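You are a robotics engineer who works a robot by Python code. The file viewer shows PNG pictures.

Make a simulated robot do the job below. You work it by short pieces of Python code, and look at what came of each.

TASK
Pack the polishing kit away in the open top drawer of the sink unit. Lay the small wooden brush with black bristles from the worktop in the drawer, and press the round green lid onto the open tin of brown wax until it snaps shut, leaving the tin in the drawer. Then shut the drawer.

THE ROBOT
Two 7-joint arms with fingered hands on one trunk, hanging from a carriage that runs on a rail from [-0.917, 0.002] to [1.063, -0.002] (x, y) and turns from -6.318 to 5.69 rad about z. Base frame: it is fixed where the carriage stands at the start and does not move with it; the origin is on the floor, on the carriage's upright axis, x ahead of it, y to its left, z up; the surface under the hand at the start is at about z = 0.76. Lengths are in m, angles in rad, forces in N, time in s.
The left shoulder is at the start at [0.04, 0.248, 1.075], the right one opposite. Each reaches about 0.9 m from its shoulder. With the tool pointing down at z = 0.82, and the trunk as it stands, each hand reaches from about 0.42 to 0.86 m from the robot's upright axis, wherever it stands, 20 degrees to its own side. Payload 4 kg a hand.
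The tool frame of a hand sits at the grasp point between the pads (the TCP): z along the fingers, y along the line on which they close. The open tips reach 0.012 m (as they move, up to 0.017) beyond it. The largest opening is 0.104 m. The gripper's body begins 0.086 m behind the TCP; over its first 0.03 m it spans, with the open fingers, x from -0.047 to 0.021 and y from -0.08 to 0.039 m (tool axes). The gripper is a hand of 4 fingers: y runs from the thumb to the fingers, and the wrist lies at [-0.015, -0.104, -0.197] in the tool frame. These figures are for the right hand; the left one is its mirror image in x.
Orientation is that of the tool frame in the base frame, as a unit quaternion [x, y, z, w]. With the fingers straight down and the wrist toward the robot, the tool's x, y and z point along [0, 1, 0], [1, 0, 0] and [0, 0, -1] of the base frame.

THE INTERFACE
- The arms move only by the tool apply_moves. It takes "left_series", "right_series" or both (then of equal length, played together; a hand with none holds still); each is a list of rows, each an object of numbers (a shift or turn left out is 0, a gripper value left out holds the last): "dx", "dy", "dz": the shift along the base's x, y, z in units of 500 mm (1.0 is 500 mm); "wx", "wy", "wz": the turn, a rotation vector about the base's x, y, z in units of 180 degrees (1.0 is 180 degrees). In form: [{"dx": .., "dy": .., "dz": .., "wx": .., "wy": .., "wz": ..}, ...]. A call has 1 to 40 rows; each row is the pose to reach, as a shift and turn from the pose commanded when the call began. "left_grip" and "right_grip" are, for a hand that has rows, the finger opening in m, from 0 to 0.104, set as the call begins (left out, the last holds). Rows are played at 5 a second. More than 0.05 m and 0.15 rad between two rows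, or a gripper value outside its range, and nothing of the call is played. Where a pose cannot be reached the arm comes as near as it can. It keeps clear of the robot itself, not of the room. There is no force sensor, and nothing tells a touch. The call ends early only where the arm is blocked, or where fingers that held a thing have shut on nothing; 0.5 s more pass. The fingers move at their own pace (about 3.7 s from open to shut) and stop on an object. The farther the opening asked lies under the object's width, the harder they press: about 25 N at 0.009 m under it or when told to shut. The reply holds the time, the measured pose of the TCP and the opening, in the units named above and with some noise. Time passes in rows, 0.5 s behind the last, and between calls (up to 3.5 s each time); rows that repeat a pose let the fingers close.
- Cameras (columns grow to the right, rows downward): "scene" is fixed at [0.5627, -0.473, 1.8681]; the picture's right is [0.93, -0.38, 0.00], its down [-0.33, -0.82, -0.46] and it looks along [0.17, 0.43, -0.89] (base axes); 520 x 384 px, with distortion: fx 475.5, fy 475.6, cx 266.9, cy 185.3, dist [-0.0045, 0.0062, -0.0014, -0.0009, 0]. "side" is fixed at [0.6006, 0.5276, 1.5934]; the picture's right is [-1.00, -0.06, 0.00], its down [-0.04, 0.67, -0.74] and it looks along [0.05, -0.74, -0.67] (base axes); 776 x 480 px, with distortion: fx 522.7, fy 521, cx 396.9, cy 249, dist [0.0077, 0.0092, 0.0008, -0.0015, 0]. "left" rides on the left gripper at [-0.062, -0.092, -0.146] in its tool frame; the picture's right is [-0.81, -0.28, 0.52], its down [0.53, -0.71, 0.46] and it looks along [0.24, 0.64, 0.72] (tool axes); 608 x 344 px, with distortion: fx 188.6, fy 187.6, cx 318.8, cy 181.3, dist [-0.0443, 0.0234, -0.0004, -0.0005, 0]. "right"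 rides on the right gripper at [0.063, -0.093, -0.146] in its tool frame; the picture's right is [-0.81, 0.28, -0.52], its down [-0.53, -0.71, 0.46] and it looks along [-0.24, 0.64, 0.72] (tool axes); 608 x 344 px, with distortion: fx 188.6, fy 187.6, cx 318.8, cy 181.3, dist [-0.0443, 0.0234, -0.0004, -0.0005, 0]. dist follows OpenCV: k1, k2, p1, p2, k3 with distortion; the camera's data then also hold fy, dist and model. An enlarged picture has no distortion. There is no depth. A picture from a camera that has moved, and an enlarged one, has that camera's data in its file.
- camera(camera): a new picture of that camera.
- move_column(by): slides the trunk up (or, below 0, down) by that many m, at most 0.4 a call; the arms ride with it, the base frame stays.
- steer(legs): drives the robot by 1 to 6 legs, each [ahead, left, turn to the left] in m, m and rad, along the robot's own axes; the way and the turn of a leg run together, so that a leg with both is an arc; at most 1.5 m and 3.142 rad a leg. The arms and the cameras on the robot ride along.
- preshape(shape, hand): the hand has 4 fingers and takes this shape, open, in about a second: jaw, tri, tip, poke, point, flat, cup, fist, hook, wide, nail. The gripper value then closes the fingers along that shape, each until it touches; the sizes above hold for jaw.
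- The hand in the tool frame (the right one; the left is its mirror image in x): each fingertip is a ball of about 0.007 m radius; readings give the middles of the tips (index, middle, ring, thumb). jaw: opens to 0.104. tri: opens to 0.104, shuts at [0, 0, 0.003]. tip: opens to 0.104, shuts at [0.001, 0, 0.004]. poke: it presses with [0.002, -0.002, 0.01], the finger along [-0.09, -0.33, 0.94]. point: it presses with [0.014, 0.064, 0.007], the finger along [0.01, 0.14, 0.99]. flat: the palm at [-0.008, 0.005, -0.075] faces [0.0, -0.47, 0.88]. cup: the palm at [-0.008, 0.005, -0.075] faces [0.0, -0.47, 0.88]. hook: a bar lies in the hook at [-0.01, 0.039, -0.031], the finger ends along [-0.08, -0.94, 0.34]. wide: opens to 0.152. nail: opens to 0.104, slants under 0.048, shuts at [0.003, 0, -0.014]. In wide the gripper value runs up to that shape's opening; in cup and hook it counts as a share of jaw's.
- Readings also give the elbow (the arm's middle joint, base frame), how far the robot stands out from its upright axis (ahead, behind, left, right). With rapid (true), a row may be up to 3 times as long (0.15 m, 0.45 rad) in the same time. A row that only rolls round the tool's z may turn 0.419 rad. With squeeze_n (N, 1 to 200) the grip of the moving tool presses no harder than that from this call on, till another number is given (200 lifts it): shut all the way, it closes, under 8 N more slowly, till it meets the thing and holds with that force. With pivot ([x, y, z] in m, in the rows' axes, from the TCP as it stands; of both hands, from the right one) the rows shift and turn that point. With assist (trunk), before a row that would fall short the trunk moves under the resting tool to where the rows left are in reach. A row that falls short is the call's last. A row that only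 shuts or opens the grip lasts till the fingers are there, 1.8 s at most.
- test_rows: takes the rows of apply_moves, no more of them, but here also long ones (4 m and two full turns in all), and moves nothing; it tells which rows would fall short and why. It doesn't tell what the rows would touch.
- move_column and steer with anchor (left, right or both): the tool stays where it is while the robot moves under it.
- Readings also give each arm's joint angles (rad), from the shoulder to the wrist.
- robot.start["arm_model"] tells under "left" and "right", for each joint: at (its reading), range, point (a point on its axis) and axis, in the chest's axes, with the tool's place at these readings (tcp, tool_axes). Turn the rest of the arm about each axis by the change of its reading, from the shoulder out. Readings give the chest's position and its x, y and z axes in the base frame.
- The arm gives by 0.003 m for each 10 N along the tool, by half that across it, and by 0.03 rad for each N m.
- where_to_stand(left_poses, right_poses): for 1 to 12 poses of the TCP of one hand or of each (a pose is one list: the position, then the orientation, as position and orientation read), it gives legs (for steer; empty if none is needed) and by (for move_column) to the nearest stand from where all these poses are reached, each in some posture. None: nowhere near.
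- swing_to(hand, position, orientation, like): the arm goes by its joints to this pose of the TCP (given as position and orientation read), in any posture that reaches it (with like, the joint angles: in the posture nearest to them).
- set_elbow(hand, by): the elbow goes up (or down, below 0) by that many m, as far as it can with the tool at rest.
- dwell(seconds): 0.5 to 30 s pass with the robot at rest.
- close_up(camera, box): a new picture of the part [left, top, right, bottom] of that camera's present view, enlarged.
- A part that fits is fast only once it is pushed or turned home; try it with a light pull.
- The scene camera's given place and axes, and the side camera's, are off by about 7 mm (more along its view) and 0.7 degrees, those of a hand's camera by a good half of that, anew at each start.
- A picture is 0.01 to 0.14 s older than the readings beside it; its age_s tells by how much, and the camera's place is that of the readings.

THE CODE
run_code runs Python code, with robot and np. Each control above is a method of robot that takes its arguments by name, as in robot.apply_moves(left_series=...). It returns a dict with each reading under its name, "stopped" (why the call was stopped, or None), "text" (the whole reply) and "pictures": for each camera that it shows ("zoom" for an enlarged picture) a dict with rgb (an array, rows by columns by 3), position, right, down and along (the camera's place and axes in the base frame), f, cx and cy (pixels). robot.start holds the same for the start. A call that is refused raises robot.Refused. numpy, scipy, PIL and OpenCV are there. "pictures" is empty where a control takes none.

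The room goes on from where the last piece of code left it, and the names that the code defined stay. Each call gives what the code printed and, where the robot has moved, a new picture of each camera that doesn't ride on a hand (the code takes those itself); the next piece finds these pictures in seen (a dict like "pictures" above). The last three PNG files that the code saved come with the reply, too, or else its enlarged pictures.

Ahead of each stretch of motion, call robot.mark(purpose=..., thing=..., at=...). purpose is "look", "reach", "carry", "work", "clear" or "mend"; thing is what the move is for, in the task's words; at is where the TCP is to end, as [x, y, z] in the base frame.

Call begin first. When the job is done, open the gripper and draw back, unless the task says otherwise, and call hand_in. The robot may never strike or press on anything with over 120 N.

Request:
begin()

```text
The code runs in /workdir/runs/start0.
t: 0.0
left_position: [0.656, 0.0739, 1.2888]
left_orientation: [0.707, 0.707, 0.0, 0.0]
left_finger_gap: 0.1036
left_shape: jaw
left_fingertips: [[-0.0063, 0.0577, 0.003], [0.0107, 0.0589, 0.0042], [0.0274, 0.0603, 0.0003], [-0.0002, -0.0594, 0.0023]]
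left_joint angles: [2.051, -0.159, -0.405, 0.4, 0.38, -1.78, 0.309]
left_elbow: [0.3068, 0.1835, 1.2461]
right_position: [0.5274, -0.3558, 1.1833]
right_orientation: [0.706, 0.708, 0.0, 0.0]
right_finger_gap: 0.1034
right_shape: jaw
right_fingertips: [[0.0062, 0.058, 0.0026], [-0.0105, 0.0587, 0.0039], [-0.0288, 0.0591, -0.0002], [-0.0004, -0.0589, 0.0024]]
right_joint angles: [1.506, 0.871, -0.541, 1.649, 1.129, -2.011, 0.445]
right_elbow: [0.262, -0.4874, 1.087]
trunk travel left (down, up): [-0.197, 0.566]
robot x, y, heading: [-0.0007, -0.0007, 0.001]
stands out: [0.732, 0.094, 0.313, 0.567]
chest position: [-0.0003, 0.0002, 1.0738]
chest axes: [[1.0, 0.0, 0.0], [0.0, 1.0, 0.0], [0.0, 0.0, 1.0]]
at 0 s; pictures: scene, side
```

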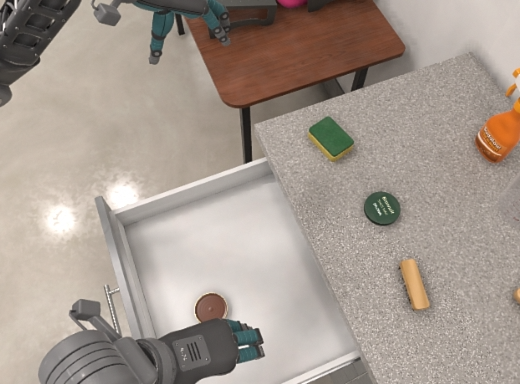

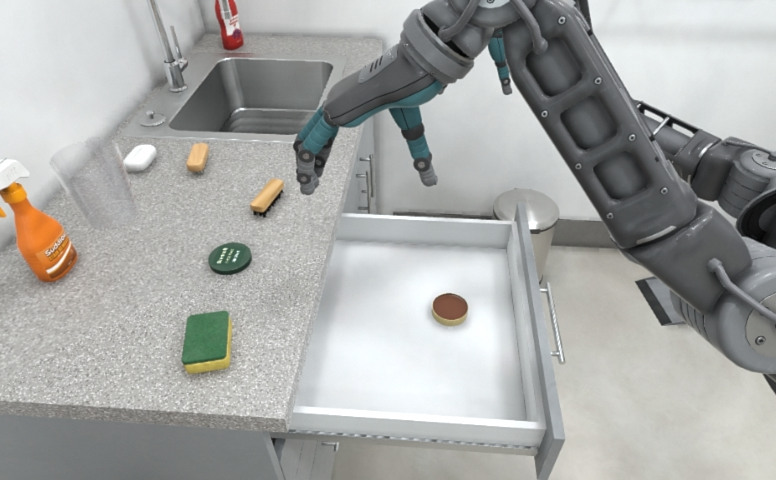

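```python
import json
print(robot.start.keys())
for k,v in robot.start['pictures'].items():
    print(k,{a:b for a,b in v.items() if a!='rgb'})
print(robot.start['arm_model'])
from PIL import Image
Z={}
def zoom(name,cam,box):
    r=robot.close_up(camera=cam,box=box)
    p=r['pictures']['zoom']; Z[name]=p
    Image.fromarray(p['rgb']).save(name+'.png')
    print(name,p['rgb'].shape,{a:b for a,b in p.items() if a!='rgb'})
    return p
zoom('a','side',[110,120,310,290])
zoom('b','scene',[340,175,460,325])
zoom('c','side',[400,270,500,340])
```

```text
dict_keys(['stopped', 'text', 't', 'left_position', 'left_orientation', 'left_finger_gap', 'left_shape', 'left_fingertips', 'left_joint angles', 'left_elbow', 'right_position', 'right_orientation', 'right_finger_gap', 'right_shape', 'right_fingertips', 'right_joint angles', 'right_elbow', 'trunk travel left (down, up)', 'robot x, y, heading', 'stands out', 'chest position', 'chest axes', 'pictures', 'arm_model'])
scene {'position': array([ 0.5627, -0.473 ,  1.8681]), 'right': array([ 0.9264, -0.3766,  0.    ]), 'down': array([-0.3338, -0.8211, -0.463 ]), 'along': array([ 0.1744,  0.4289, -0.8864]), 'f': 475.5, 'cx': 266.9, 'cy': 185.3, 'fy': 475.6, 'dist': array([-0.0045,  0.0062, -0.0014, -0.0009,  0.    ]), 'model': 'radial', 'age_s': 0.097}
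right {'position': array([ 0.4345, -0.2939,  1.3278]), 'right': array([ 0.2756, -0.8099,  0.5177]), 'down': array([-0.7121, -0.5338, -0.4561]), 'along': array([ 0.6457, -0.2429, -0.7239]), 'f': 188.6, 'cx': 318.8, 'cy': 181.3, 'fy': 187.6, 'dist': array([-0.0443,  0.0234, -0.0004, -0.0005,  0.    ]), 'model': 'radial', 'age_s': 0.072}
left {'position': array([0.5646, 0.012 , 1.4363]), 'right': array([-0.2747, -0.8104, -0.5176]), 'down': array([-0.7139,  0.5325, -0.4548]), 'along': array([ 0.6442,  0.2445, -0.7248]), 'f': 188.6, 'cx': 318.8, 'cy': 181.3, 'fy': 187.6, 'dist': array([-0.0443,  0.0234, -0.0004, -0.0005,  0.    ]), 'model': 'radial', 'age_s': 0.07}
side {'position': array([0.6006, 0.5276, 1.5934]), 'right': array([-0.9979, -0.0649,  0.    ]), 'down': array([-0.0435,  0.6684, -0.7425]), 'along': array([ 0.0482, -0.741 , -0.6698]), 'f': 522.7, 'cx': 396.9, 'cy': 249.0, 'fy': 521.0, 'dist': array([ 0.0077,  0.0092,  0.0008, -0.0015,  0.    ]), 'model': 'radial', 'age_s': 0.086}
{'left': {'at': [2.05146, -0.159, -0.40422, 0.40003, 0.38118, -1.78006, 0.3084], 'range': [[-1.15192, 2.96706], [-0.40143, 2.56563], [-2.56563, 2.56563], [0.03491, 2.51327], [-2.86234, 2.86234], [-2.00713, 2.00713], [-3.00197, 3.00197]], 'point': [[0.04, 0.1765, 0.0], [0.04, 0.2483, 0.0], [0.1252, 0.2329, 0.0445], [0.3093, 0.1849, 0.1723], [0.4031, 0.1606, 0.2373], [0.5511, 0.0896, 0.411], [0.5842, 0.0896, 0.367]], 'axis': [[0.0, -1.0, 0.0], [-0.4623, 0.0, 0.8867], [-0.8755, 0.1584, -0.4565], [0.0527, -0.9078, -0.4161], [-0.6193, 0.2971, -0.7267], [-0.2425, -0.9528, -0.1829], [-0.6018, -0.0002, 0.7986]], 'slides': [False, False, False, False, False, False, False], 'tcp': [0.6556, 0.0746, 0.2137], 'tool_axes': [[0.0, 1.0, 0.0002], [1.0, 0.0, 0.0], [0.0, 0.0002, -1.0]]}, 'right': {'at': [1.50622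, 0.87127, -0.54035, 1.64951, 1.1287, -2.0101, 0.44576], 'range': [[-1.15192, 2.96706], [-0.40143, 2.56563], [-2.56563, 2.56563], [0.03491, 2.51327], [-2.86234, 2.86234], [-2.00713, 2.00713], [-3.00197, 3.00197]], 'point': [[0.04, -0.1765, 0.0], [0.04, -0.2483, 0.0], [0.1025, -0.3227, -0.004], [0.2622, -0.4864, 0.0121], [0.3276, -0.4651, 0.1063], [0.4223, -0.3718, 0.3049], [0.4554, -0.3718, 0.261]], 'axis': [[0.0, -1.0, 0.0], [-0.0646, 0.0, -0.9979], [0.6425, -0.7651, -0.0416], [-0.6216, -0.5522, 0.5557], [0.3962, 0.3904, 0.8311], [0.3448, -0.9021, 0.2594], [0.6017, 0.0004, -0.7987]], 'slides': [False, False, False, False, False, False, False], 'tcp': [0.5267, -0.3567, 0.1077], 'tool_axes': [[-0.0005, 1.0, 0.0001], [1.0, 0.0005, -0.0001], [-0.0001, 0.0001, -1.0]]}}
a (481, 776, 3) {'position': array([0.6006, 0.5276, 1.5934]), 'right': array([-0.9979, -0.0649,  0.    ]), 'down': array([-0.0435,  0.6684, -0.7425]), 'along': array([ 0.0482, -0.741 , -0.6698]), 'f': 1475.0, 'cx': 912.9, 'cy': 364.9, 'age_s': 0.086}
b (385, 520, 3) {'position': array([ 0.5627, -0.473 ,  1.8681]), 'right': array([ 0.9264, -0.3766,  0.    ]), 'down': array([-0.3338, -0.8211, -0.463 ]), 'along': array([ 0.1744,  0.4289, -0.8864]), 'f': 1217.3, 'cx': -81.7, 'cy': 26.2, 'age_s': 0.097}
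c (481, 776, 3) {'position': array([0.6006, 0.5276, 1.5934]), 'right': array([-0.9979, -0.0649,  0.    ]), 'down': array([-0.0435,  0.6684, -0.7425]), 'along': array([ 0.0482, -0.741 , -0.6698]), 'f': 3581.9, 'cx': 23.7, 'cy': -144.4, 'age_s': 0.086}
at 0 s; pictures: a.png, b.png, c.png
```

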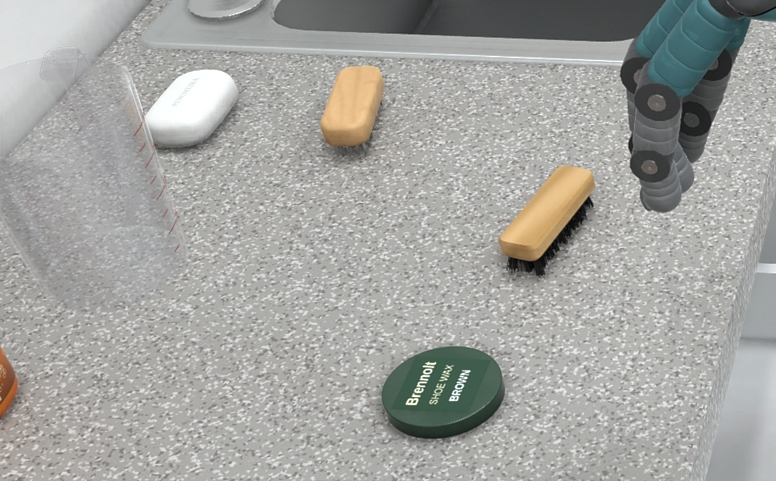

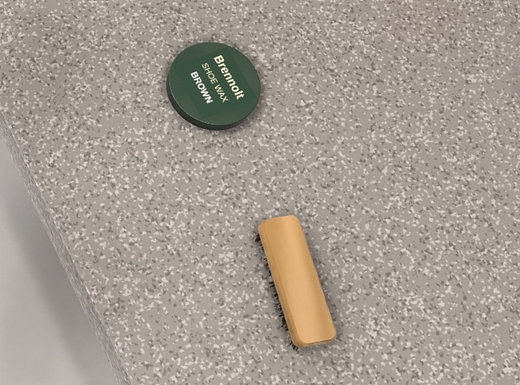

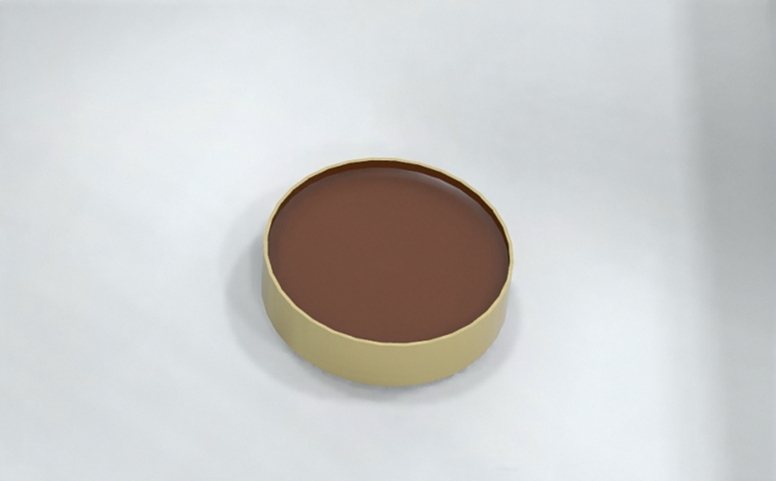

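```python
zoom('d','scene',[180,280,244,336])
for h in ['left','right']:
    r=robot.camera(camera=h); p=r['pictures'][h]; Z[h+'0']=p
    Image.fromarray(p['rgb']).resize((1216,688),Image.LANCZOS).save(h+'0.png')
```

```text
d (385, 520, 3) {'position': array([ 0.5627, -0.473 ,  1.8681]), 'right': array([ 0.9264, -0.3766,  0.    ]), 'down': array([-0.3338, -0.8211, -0.463 ]), 'along': array([ 0.1744,  0.4289, -0.8864]), 'f': 3258.9, 'cx': 636.5, 'cy': -649.5, 'age_s': 0.097}
at 0 s; pictures: d.png, left0.png, right0.png
```

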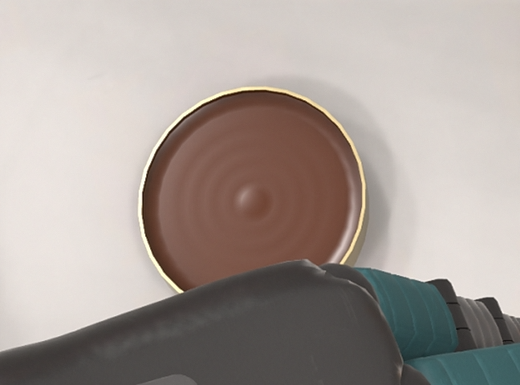

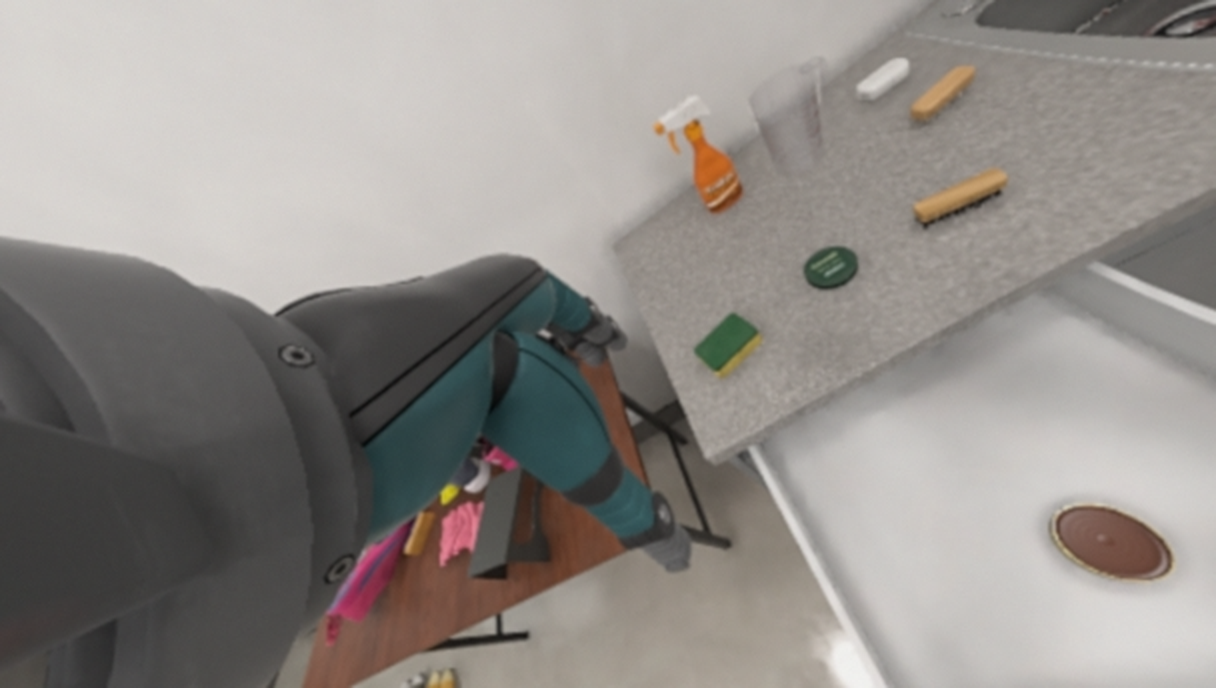

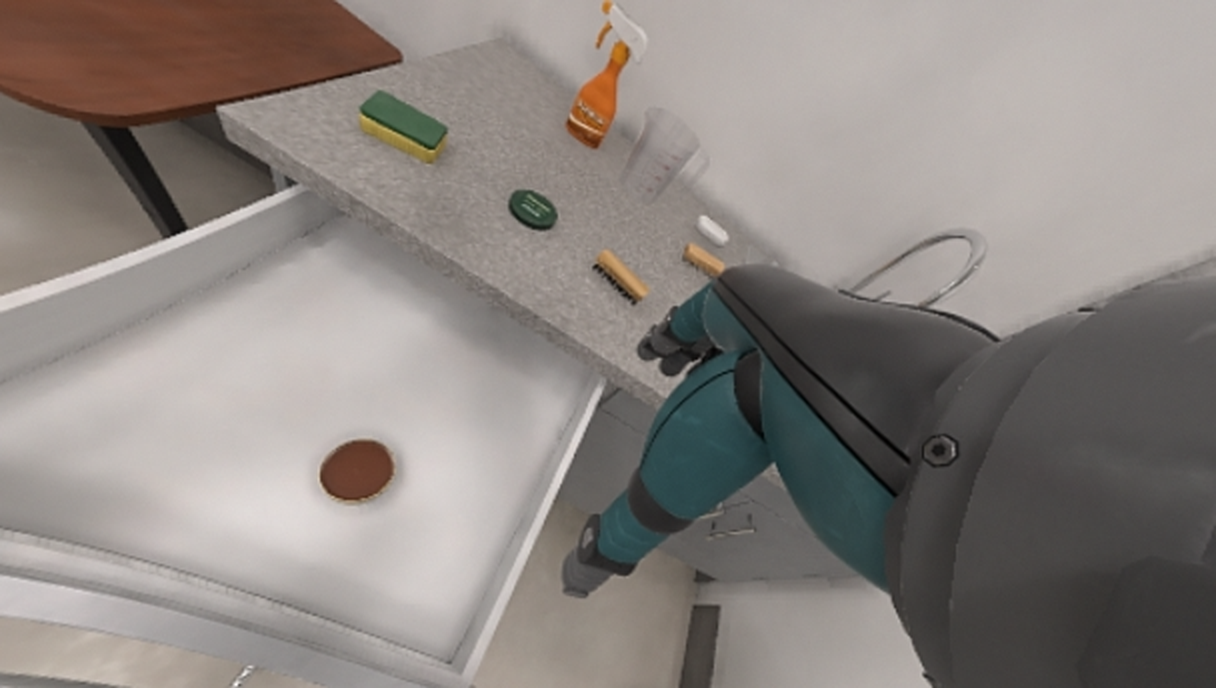

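```python
import cv2
from scipy.spatial.transform import Rotation as Rot
from scipy.optimize import least_squares
S0=robot.start['pictures']
def axes(p): return np.array([p['right'],p['down'],p['along']]).T
def ray(p,uv):
    K=np.array([[p['f'],0,p['cx']],[0,p.get('fy',p['f']),p['cy']],[0,0,1]])
    d=p.get('dist'); d=np.zeros(5) if d is None else np.array(d)
    n=cv2.undistortPointsIter(np.array([[uv]],float),K,d,None,None,(3,100,1e-9))[0,0]
    v=axes(p)@np.array([n[0],n[1],1]); return np.array(p['position']),v/np.linalg.norm(v)
def proj(p,X):
    X=np.atleast_2d(X)
    K=np.array([[p['f'],0,p['cx']],[0,p.get('fy',p['f']),p['cy']],[0,0,1]])
    d=p.get('dist'); d=np.zeros(5) if d is None else np.array(d)
    c=(X-p['position'])@axes(p)
    return cv2.projectPoints(c,np.zeros(3),np.zeros(3),K,d)[0][:,0]
def tri(obs):
    A=np.zeros((3,3));b=np.zeros(3);R=[]
    for p,uv in obs:
        o,v=ray(p,uv);M=np.eye(3)-np.outer(v,v);A+=M;b+=M@o;R.append((o,M))
    X=np.linalg.solve(A,b)
    return X.round(4),[round(float(np.linalg.norm(M@(X-o))),4) for o,M in R]
def onz(p,uv,z):
    o,v=ray(p,uv);return (o+v*(z-o[2])/v[2]).round(4)
L0,R0=Z['left0'],Z['right0']
h=lambda u,v:((u+.5)/2-.5,(v+.5)/2-.5)
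print('tin',tri([(Z['c'],(388,251)),(Z['d'],(252,198)),(L0,h(1112,541)),(R0,h(357,470))]))
print('lid',tri([(Z['a'],(443,386)),(Z['b'],(214,83)),(L0,h(831,265)),(R0,h(534,206))]))
print('brush1',tri([(Z['a'],(520,246)),(Z['b'],(280,217)),(L0,h(917,208)),(R0,h(604,253))]))
print('brush2',tri([(Z['a'],(575,168)),(Z['b'],(318,340)),(L0,h(1002,173)),(R0,h(647,288))]))
print('corner',tri([(S0['side'],(287,419)),(S0['scene'],(255,124)),(L0,h(706,458)),(R0,h(217,106))]))
zoom('e','side',[480,190,600,480])
zoom('f','scene',[70,170,200,384])
zoom('g','side',[250,380,590,480])
```

```text
tin (array([ 0.5397, -0.1981,  0.7857]), [0.0021, 0.0043, 0.0082, 0.0057])
lid (array([ 0.959 , -0.1679,  0.9284]), [0.0011, 0.0042, 0.0066, 0.0064])
brush1 (array([ 0.9421, -0.2972,  0.9479]), [0.0049, 0.005, 0.0098, 0.0084])
brush2 (array([ 0.9198, -0.3881,  0.9522]), [0.0018, 0.0004, 0.0034, 0.0024])
corner (array([0.7869, 0.146 , 0.9136]), [0.0048, 0.0077, 0.0092, 0.0063])
e (481, 776, 3) {'position': array([0.6006, 0.5276, 1.5934]), 'right': array([-0.9979, -0.0649,  0.    ]), 'down': array([-0.0435,  0.6684, -0.7425]), 'along': array([ 0.0482, -0.741 , -0.6698]), 'f': 865.9, 'cx': 150.8, 'cy': 98.0, 'age_s': 0.086}
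f (385, 520, 3) {'position': array([ 0.5627, -0.473 ,  1.8681]), 'right': array([ 0.9264, -0.3766,  0.    ]), 'down': array([-0.3338, -0.8211, -0.463 ]), 'along': array([ 0.1744,  0.4289, -0.8864]), 'f': 854.1, 'cx': 486.7, 'cy': 27.4, 'age_s': 0.097}
g (481, 776, 3) {'position': array([0.6006, 0.5276, 1.5934]), 'right': array([-0.9979, -0.0649,  0.    ]), 'down': array([-0.0435,  0.6684, -0.7425]), 'along': array([ 0.0482, -0.741 , -0.6698]), 'f': 1195.0, 'cx': 334.6, 'cy': -92.2, 'age_s': 0.086}
at 0 s; pictures: e.png, f.png, g.png
```

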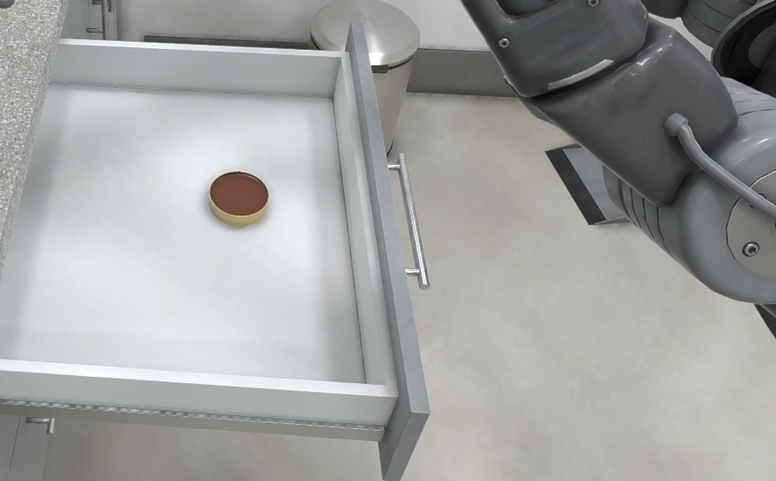

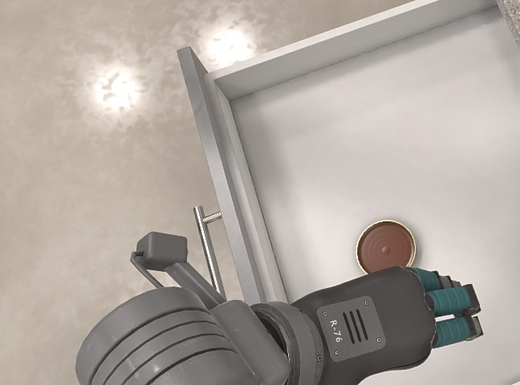

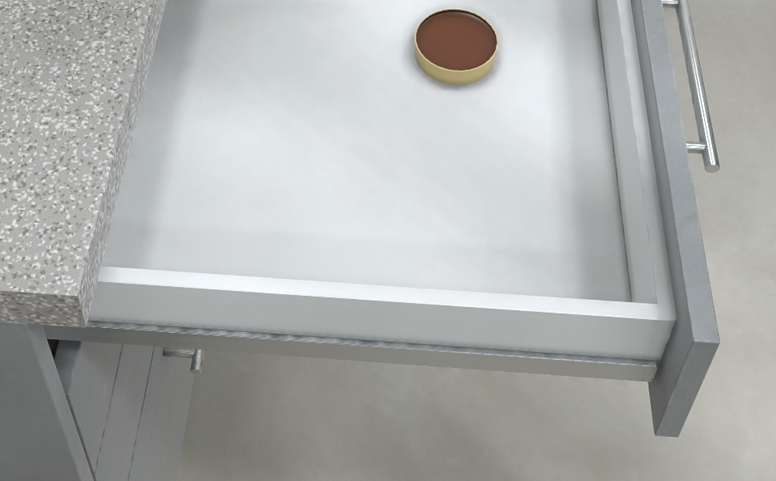

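```python
def cur(cam):
    return robot.camera(camera=cam)['pictures'][cam]
def zat(cam,X,k=6,p=None):
    p=p or cur(cam)
    u,v=proj(p,np.array(X,float))[0]; H,W=p['rgb'].shape[:2]
    w,hh=W/k/2,H/k/2
    u=min(max(u,w),W-w);v=min(max(v,hh),H-hh)
    q=robot.close_up(camera=cam,box=[int(u-w),int(v-hh),int(u+w),int(v+hh)])['pictures']['zoom']
    q['cam']=cam
    return q
def montage(ps,name,cols=2):
    W=max(p['rgb'].shape[1] for p in ps);H=max(p['rgb'].shape[0] for p in ps)
    W=800;H=500
    im=Image.new('RGB',(W*cols,H*((len(ps)+cols-1)//cols)))
    for i,p in enumerate(ps): im.paste(Image.fromarray(p['rgb']),((i%cols)*W,(i//cols)*H))
    im.save(name+'.png')
CAMS=['side','scene','left','right']
for n,X in [('tin',[.5397,-.198,.785]),('lid',[.959,-.168,.928]),('brush',[.93,-.343,.945])]:
    Z[n]=[zat(c,X) for c in CAMS]; montage(Z[n],n)
```

```text
at 0 s; pictures: tin.png, lid.png, brush.png
```

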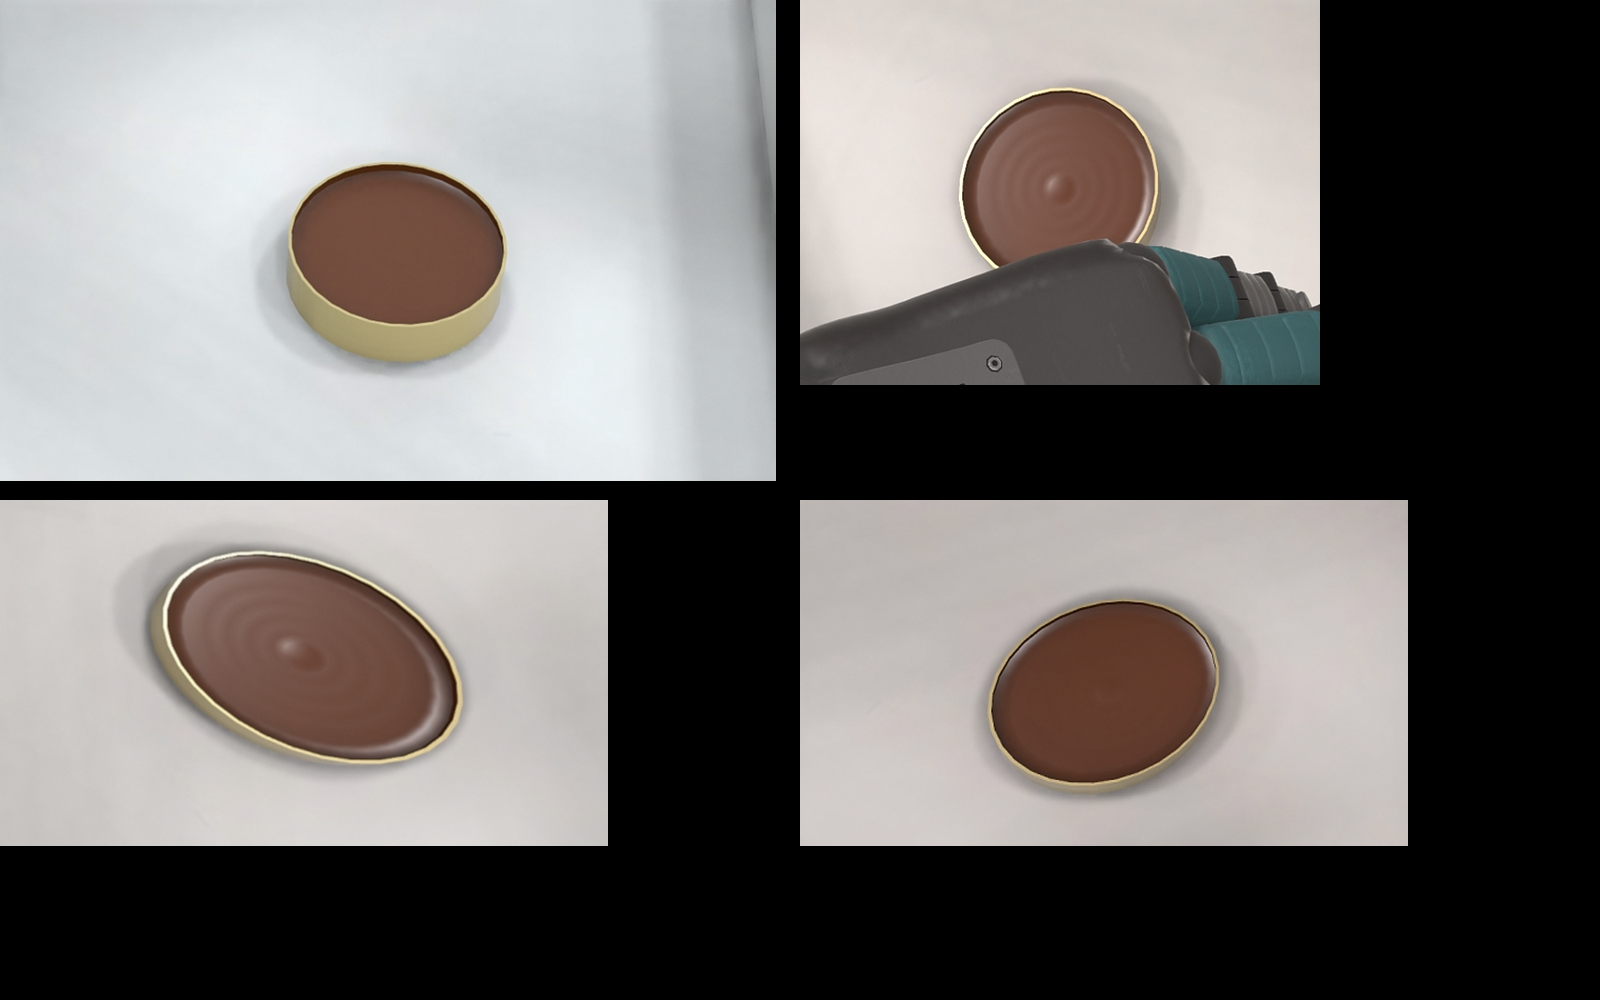

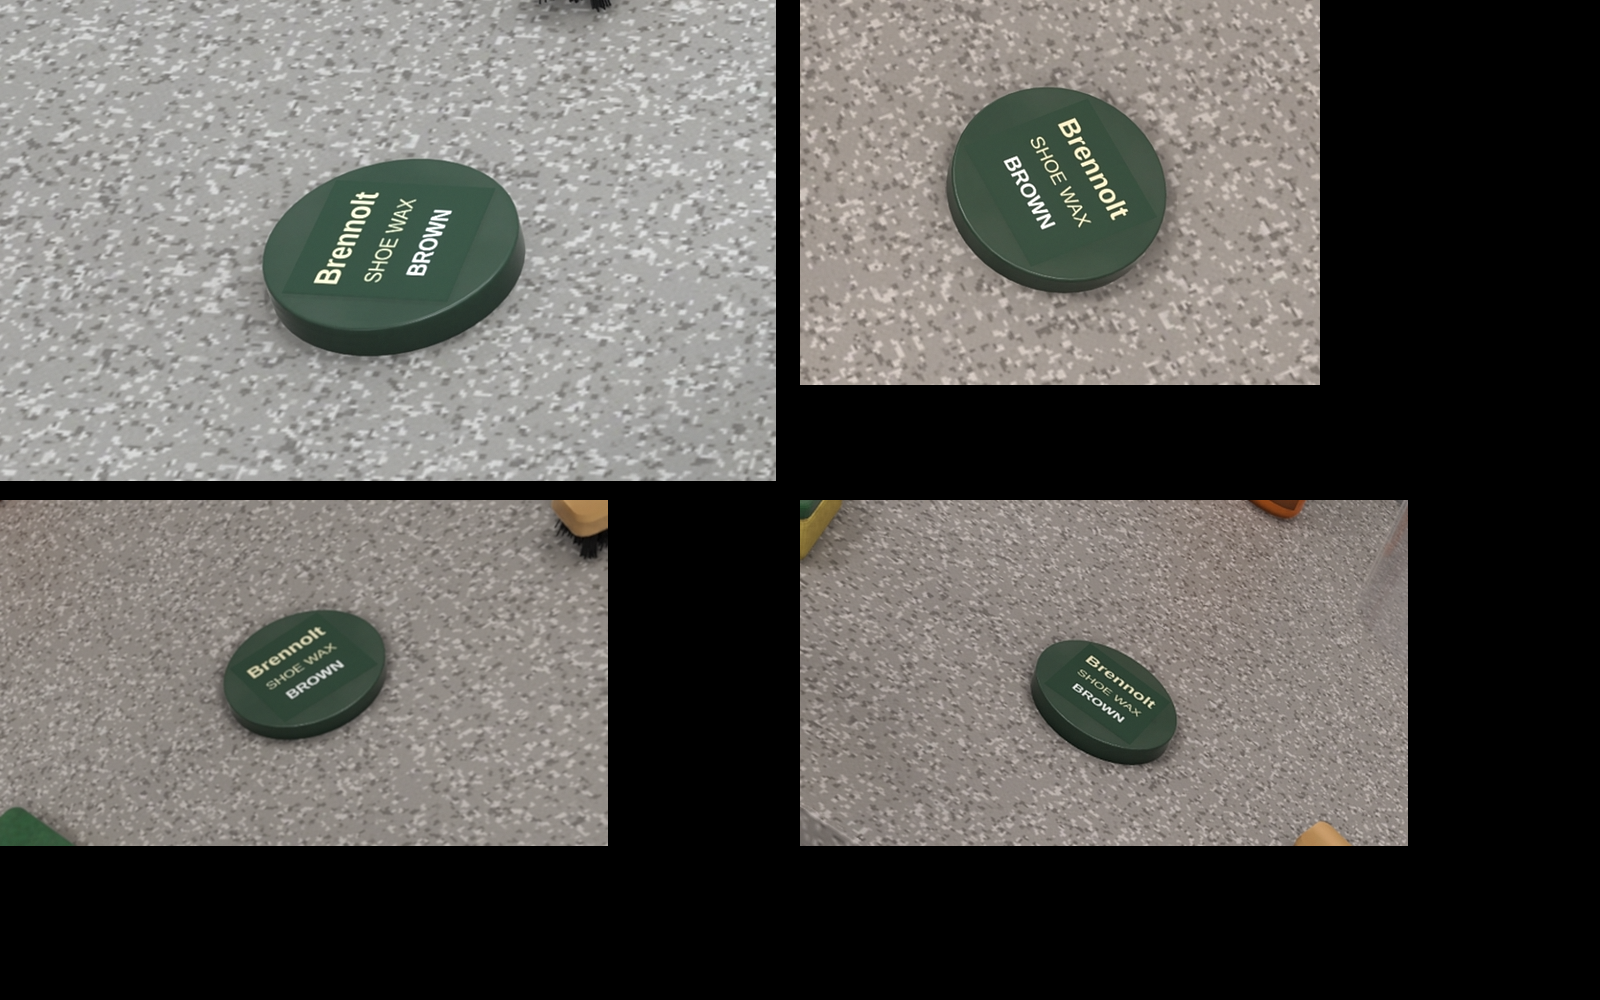

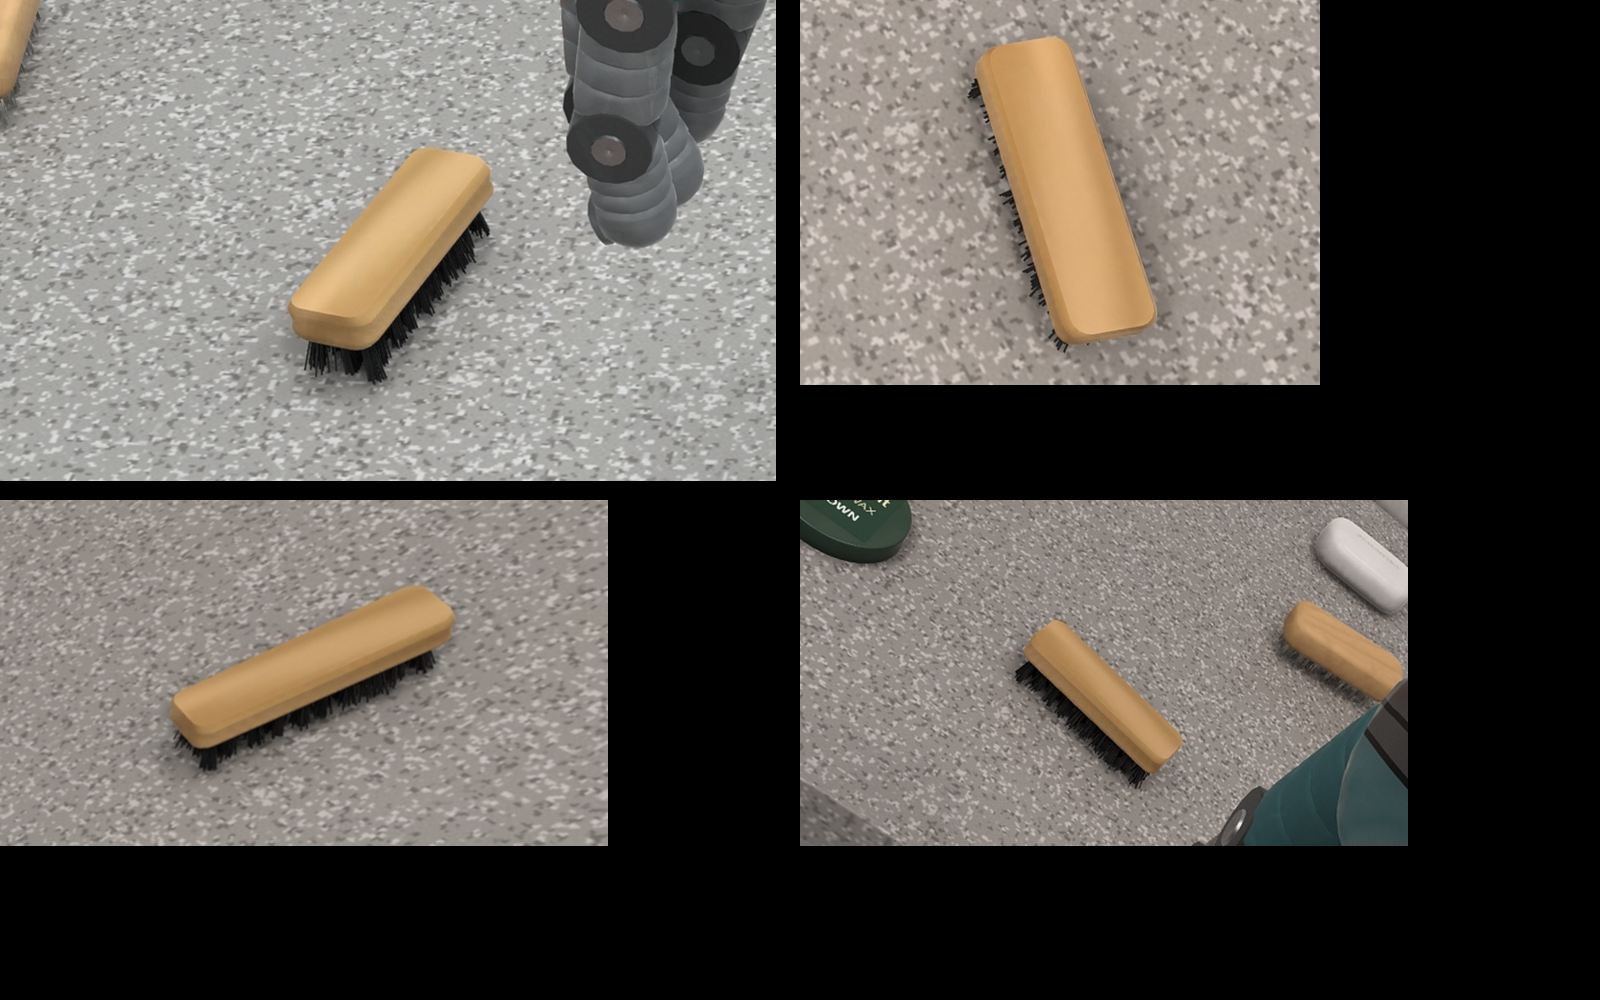

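```python
import time
t0=time.time()
rs=[robot.camera(camera='right') for i in range(6)]
print(time.time()-t0, rs[0].keys()); print(rs[0]['text'])
for r in rs:
    p=r['pictures']['right'];print(p['position'],p['along'],p['right'])
for n in ['tin','lid','brush']:
    for p in Z[n][2:]: print(p['cam'],p['position'],p['along'],p['f'],p['cx'],p['cy'])
def rect(p,c,z,half=0.05,res=0.0005):
    n=int(2*half/res); g=(np.arange(n)-(n-1)/2)*res
    X,Y=np.meshgrid(c[0]+g,c[1]-g)
    P=np.stack([X,Y,np.full_like(X,z)],-1).reshape(-1,3)
    cc=(P-p['position'])@axes(p)
    u=(cc[:,0]/cc[:,2]*p['f']+p['cx']).reshape(n,n).astype(np.float32);v=(cc[:,1]/cc[:,2]*p['f']+p['cy']).reshape(n,n).astype(np.float32)
    return cv2.remap(p['rgb'],u,v,cv2.INTER_LINEAR)
Image.fromarray(np.hstack([rect(p,[.959,-.168],.915,.08) for p in Z['lid']])).save('r.png')
```

```text
2.0636351108551025 dict_keys(['stopped', 'text', 'taken', 'pictures'])
taken
[ 0.4345 -0.2939  1.3278] [ 0.6457 -0.2429 -0.7239] [ 0.2756 -0.8099  0.5177]
[ 0.4345 -0.2939  1.3278] [ 0.6457 -0.2429 -0.7239] [ 0.2756 -0.8099  0.5177]
[ 0.4345 -0.2939  1.3278] [ 0.6457 -0.2429 -0.7239] [ 0.2756 -0.8099  0.5177]
[ 0.4345 -0.2939  1.3278] [ 0.6457 -0.2429 -0.7239] [ 0.2756 -0.8099  0.5177]
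[ 0.4345 -0.2939  1.3278] [ 0.6457 -0.2429 -0.7239] [ 0.2756 -0.8099  0.5177]
[ 0.4345 -0.2939  1.3278] [ 0.6457 -0.2429 -0.7239] [ 0.2756 -0.8099  0.5177]
left [0.5646 0.012  1.4363] [ 0.6442  0.2445 -0.7248] 1055.3 -1020.0 -351.0
right [ 0.4345 -0.2939  1.3278] [ 0.6457 -0.2429 -0.7239] 1090.7 1128.3 -127.9
left [0.5646 0.012  1.4363] [ 0.6442  0.2445 -0.7248] 1088.6 -261.2 451.8
right [ 0.4345 -0.2939  1.3278] [ 0.6457 -0.2429 -0.7239] 1103.8 612.5 654.5
left [0.5646 0.012  1.4363] [ 0.6442  0.2445 -0.7248] 1108.2 -656.9 670.9
right [ 0.4345 -0.2939  1.3278] [ 0.6457 -0.2429 -0.7239] 1103.8 347.1 453.3
at 0 s; pictures: r.png
```

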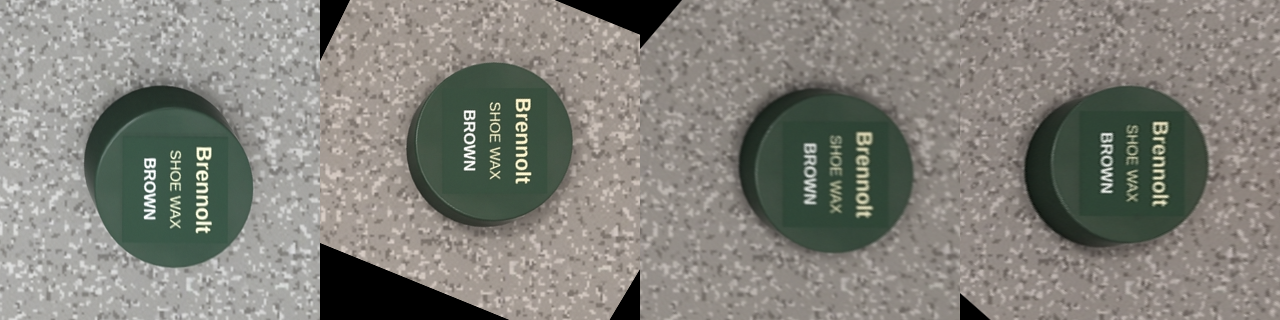

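```python
ZW=0.915
def gray(im):
    g=cv2.cvtColor(im,cv2.COLOR_RGB2GRAY).astype(np.float32)
    return np.clip(cv2.GaussianBlur(g,(0,0),1.0)-cv2.GaussianBlur(g,(0,0),6),-25,25)
GP=[(0.83,0.10),(0.83,-0.08),(0.83,-0.2),(0.83,-0.32),(0.83,-0.46),(0.89,-0.12),(0.89,-0.24),(0.97,-0.08),(1.02,0.1),(1.04,-0.03),(1.05,-0.15),(1.02,-0.25),(1.01,-0.36),(0.97,-0.47),(1.2,0.1),(1.16,-0.05),(1.1,-0.36),(0.87,-0.55)]
full={c:cur(c) for c in CAMS}
REF={}
def inview(p,X,m=10):
    c=(np.array(X)-p['position'])@axes(p)
    if c[2]<0.03 or abs(c[0]/c[2])>2 or abs(c[1]/c[2])>1.3: return False
    u,v=proj(p,np.array(X,float))[0];H,W=p['rgb'].shape[:2]
    return m<u<W-m and m<v<H-m
for i,g in enumerate(GP):
    c='scene' if inview(full['scene'],[*g,ZW],20) else 'side'
    p=zat(c,[*g,ZW],p=full[c]); REF[i]=gray(rect(p,g,ZW,0.03))[20:-20,20:-20]
def norm_uv(p,uv): return np.array([(uv[0]-p['cx'])/p['f'],(uv[1]-p['cy'])/p['f']])
VIEWS={}; OBS=[]
def addview(name,cam,p): VIEWS[name]=dict(cam=cam,pos=np.array(p['position']),R=Rot.from_matrix(axes(p)).as_matrix())
def match_all(name,cam,pf=None,thr=0.45):
    pf=pf or cur(cam); addview(name,cam,pf); out=[]
    for i,g in enumerate(GP):
        if not inview(pf,[*g,ZW],8): continue
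        dist=np.dot(np.array([*g,ZW])-pf['position'],pf['along'])
        k=6 if cam in('side','scene') else min(6,max(2,dist*14))
        p=zat(cam,[*g,ZW],k=k,p=pf); im=gray(rect(p,g,ZW,0.05))
        m=cv2.matchTemplate(im,REF[i],cv2.TM_CCOEFF_NORMED);_,s,_,(a,b)=cv2.minMaxLoc(m)
        if s<thr or not(0<a<m.shape[1]-1 and 0<b<m.shape[0]-1): out.append((i,round(s,2)));continue
        sp=lambda l,c,r:(l-r)/(2*(l-2*c+r))
        da=a+sp(*m[b,a-1:a+2])-(m.shape[1]-1)/2; db=b+sp(*m[b-1:b+2,a])-(m.shape[0]-1)/2
        X=np.array([g[0]+da*.0005,g[1]-db*.0005,ZW]); c=(X-p['position'])@axes(p)
        OBS.append((name,'g%d'%i,c[:2]/c[2],0.0002/c[2])); out.append((i,round(s,2),round(float(da)/2,1),round(-float(db)/2,1)))
    print(name,out)
for c in CAMS: match_all(c+'0',c,full[c])
st=robot.start
def tips(r,hd): return np.array(r[hd+'_position'])+Rot.from_quat(r[hd+'_orientation']).apply(np.array(r[hd+'_fingertips']))
print(tips(st,'left'),tips(st,'right'))
def mark(p,pts,col=(255,0,0),rad=None):
    im=p['rgb'].copy()
    for X in pts:
        u,v=proj(p,X)[0]; 
        r=3 if rad is None else int(rad*p['f']/np.dot(X-p['position'],p['along']))
        if abs(u)<5000 and abs(v)<5000: cv2.circle(im,(int(round(u)),int(round(v))),r,col,1)
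    return dict(p,rgb=im)
T=[(c,hd,i) for c,hd,i in [('side','left',3),('side','right',3),('scene','left',3),('scene','left',0),('left','left',3),('right','right',3)]]
Z['tips']=[zat(c,tips(st,hd)[i]) for c,hd,i in T]
montage([mark(p,tips(st,t[1]),rad=.007) for p,t in zip(Z['tips'],T)],'tips')
print(tri([(Z['e'],(429,413)),(Z['f'],(177,51))]), tri([(Z['e'],(425,287)),(Z['f'],(198,206))]))
```

```text
side0 [(0, 0.94, 1.2, -6.3), (1, 0.96, -0.4, -5.8), (2, 0.97, -1.4, -6.2), (3, 0.97, -2.5, -7.1), (4, 1.0, 0.0, -0.0), (5, 0.97, -0.8, -6.6), (6, 0.96, -1.8, -7.1), (7, 0.98, -0.8, -7.5), (8, 0.97, 0.1, -8.8), (9, 0.98, -0.7, -8.5), (10, 0.96, -1.2, -8.6), (11, 0.96, -1.7, -8.9), (12, 0.97, -2.1, -10.0), (13, 0.95, -3.0, -11.2), (14, 0.98, -1.1, -11.1), (15, 0.96, -1.2, -9.9), (16, 0.93, -1.7, -11.2), (17, 1.0, 0.0, -0.0)]
scene0 [(0, 1.0, -0.0, 0.0), (1, 1.0, -0.0, 0.0), (2, 1.0, -0.0, 0.0), (3, 1.0, -0.0, 0.0), (4, 0.53, 3.5, 9.1), (5, 1.0, -0.0, -0.0), (6, 1.0, 0.0, 0.0), (7, 1.0, -0.0, -0.0), (8, 1.0, 0.0, 0.0), (9, 1.0, 0.0, -0.0), (10, 1.0, 0.0, -0.0), (11, 1.0, -0.0, 0.0), (12, 1.0, -0.0, 0.0), (13, 1.0, -0.0, -0.0), (14, 1.0, 0.0, -0.0), (15, 1.0, -0.0, 0.0), (16, 1.0, -0.0, 0.0)]
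left0 [(0, 0.95, 7.9, -10.8), (1, 0.96, 7.0, -8.3), (2, 0.96, 6.3, -7.2), (3, 0.99, 6.0, -6.5), (4, 0.54, 9.0, 3.0), (5, 0.97, 6.4, -8.2), (6, 0.97, 6.1, -7.3), (7, 0.95, 6.2, -9.3), (8, 0.95, 6.3, -12.0), (9, 0.96, 6.1, -10.4), (10, 0.96, 5.7, -9.1), (11, 0.96, 5.8, -8.4), (12, 0.98, 5.6, -7.9), (13, 0.98, 5.4, -7.5), (14, 0.92, 5.4, -13.2), (15, 0.95, 5.1, -11.0), (16, 0.96, 5.5, -8.7)]
right0 [(0, 0.88, -8.9, -17.6), (1, 0.92, -9.2, -12.0), (2, 0.95, -9.5, -9.1), (3, 0.94, -9.8, -6.9), (4, 0.31), (5, 0.92, -10.3, -11.4), (6, 0.96, -10.5, -8.9), (7, 0.92, -11.9, -13.3), (8, 0.87, -12.9, -18.9), (9, 0.94, -13.0, -15.1), (10, 0.93, -12.8, -12.0), (11, 0.96, -12.5, -9.5), (12, 0.95, -12.2, -7.7), (13, 0.17), (14, 0.9, -16.4, -20.0), (15, 0.89, -15.3, -15.3), (16, 0.96, -13.1, -8.5), (17, 0.16)]
[[0.7137 0.0676 1.2858]
 [0.7149 0.0846 1.2846]
 [0.7163 0.1013 1.2885]
 [0.5966 0.0737 1.2865]] [[ 0.58538223 -0.34943595  1.1807    ]
 [ 0.58612947 -0.3661339   1.1794    ]
 [ 0.58658123 -0.3844327   1.1835    ]
 [ 0.46850137 -0.35636662  1.1809    ]]
(array([0.376 , 0.1285, 0.8704]), [0.0027, 0.0027]) (array([ 0.3372, -0.0568,  0.8038]), [0.0002, 0.0002])
at 0 s; pictures: tips.png
```

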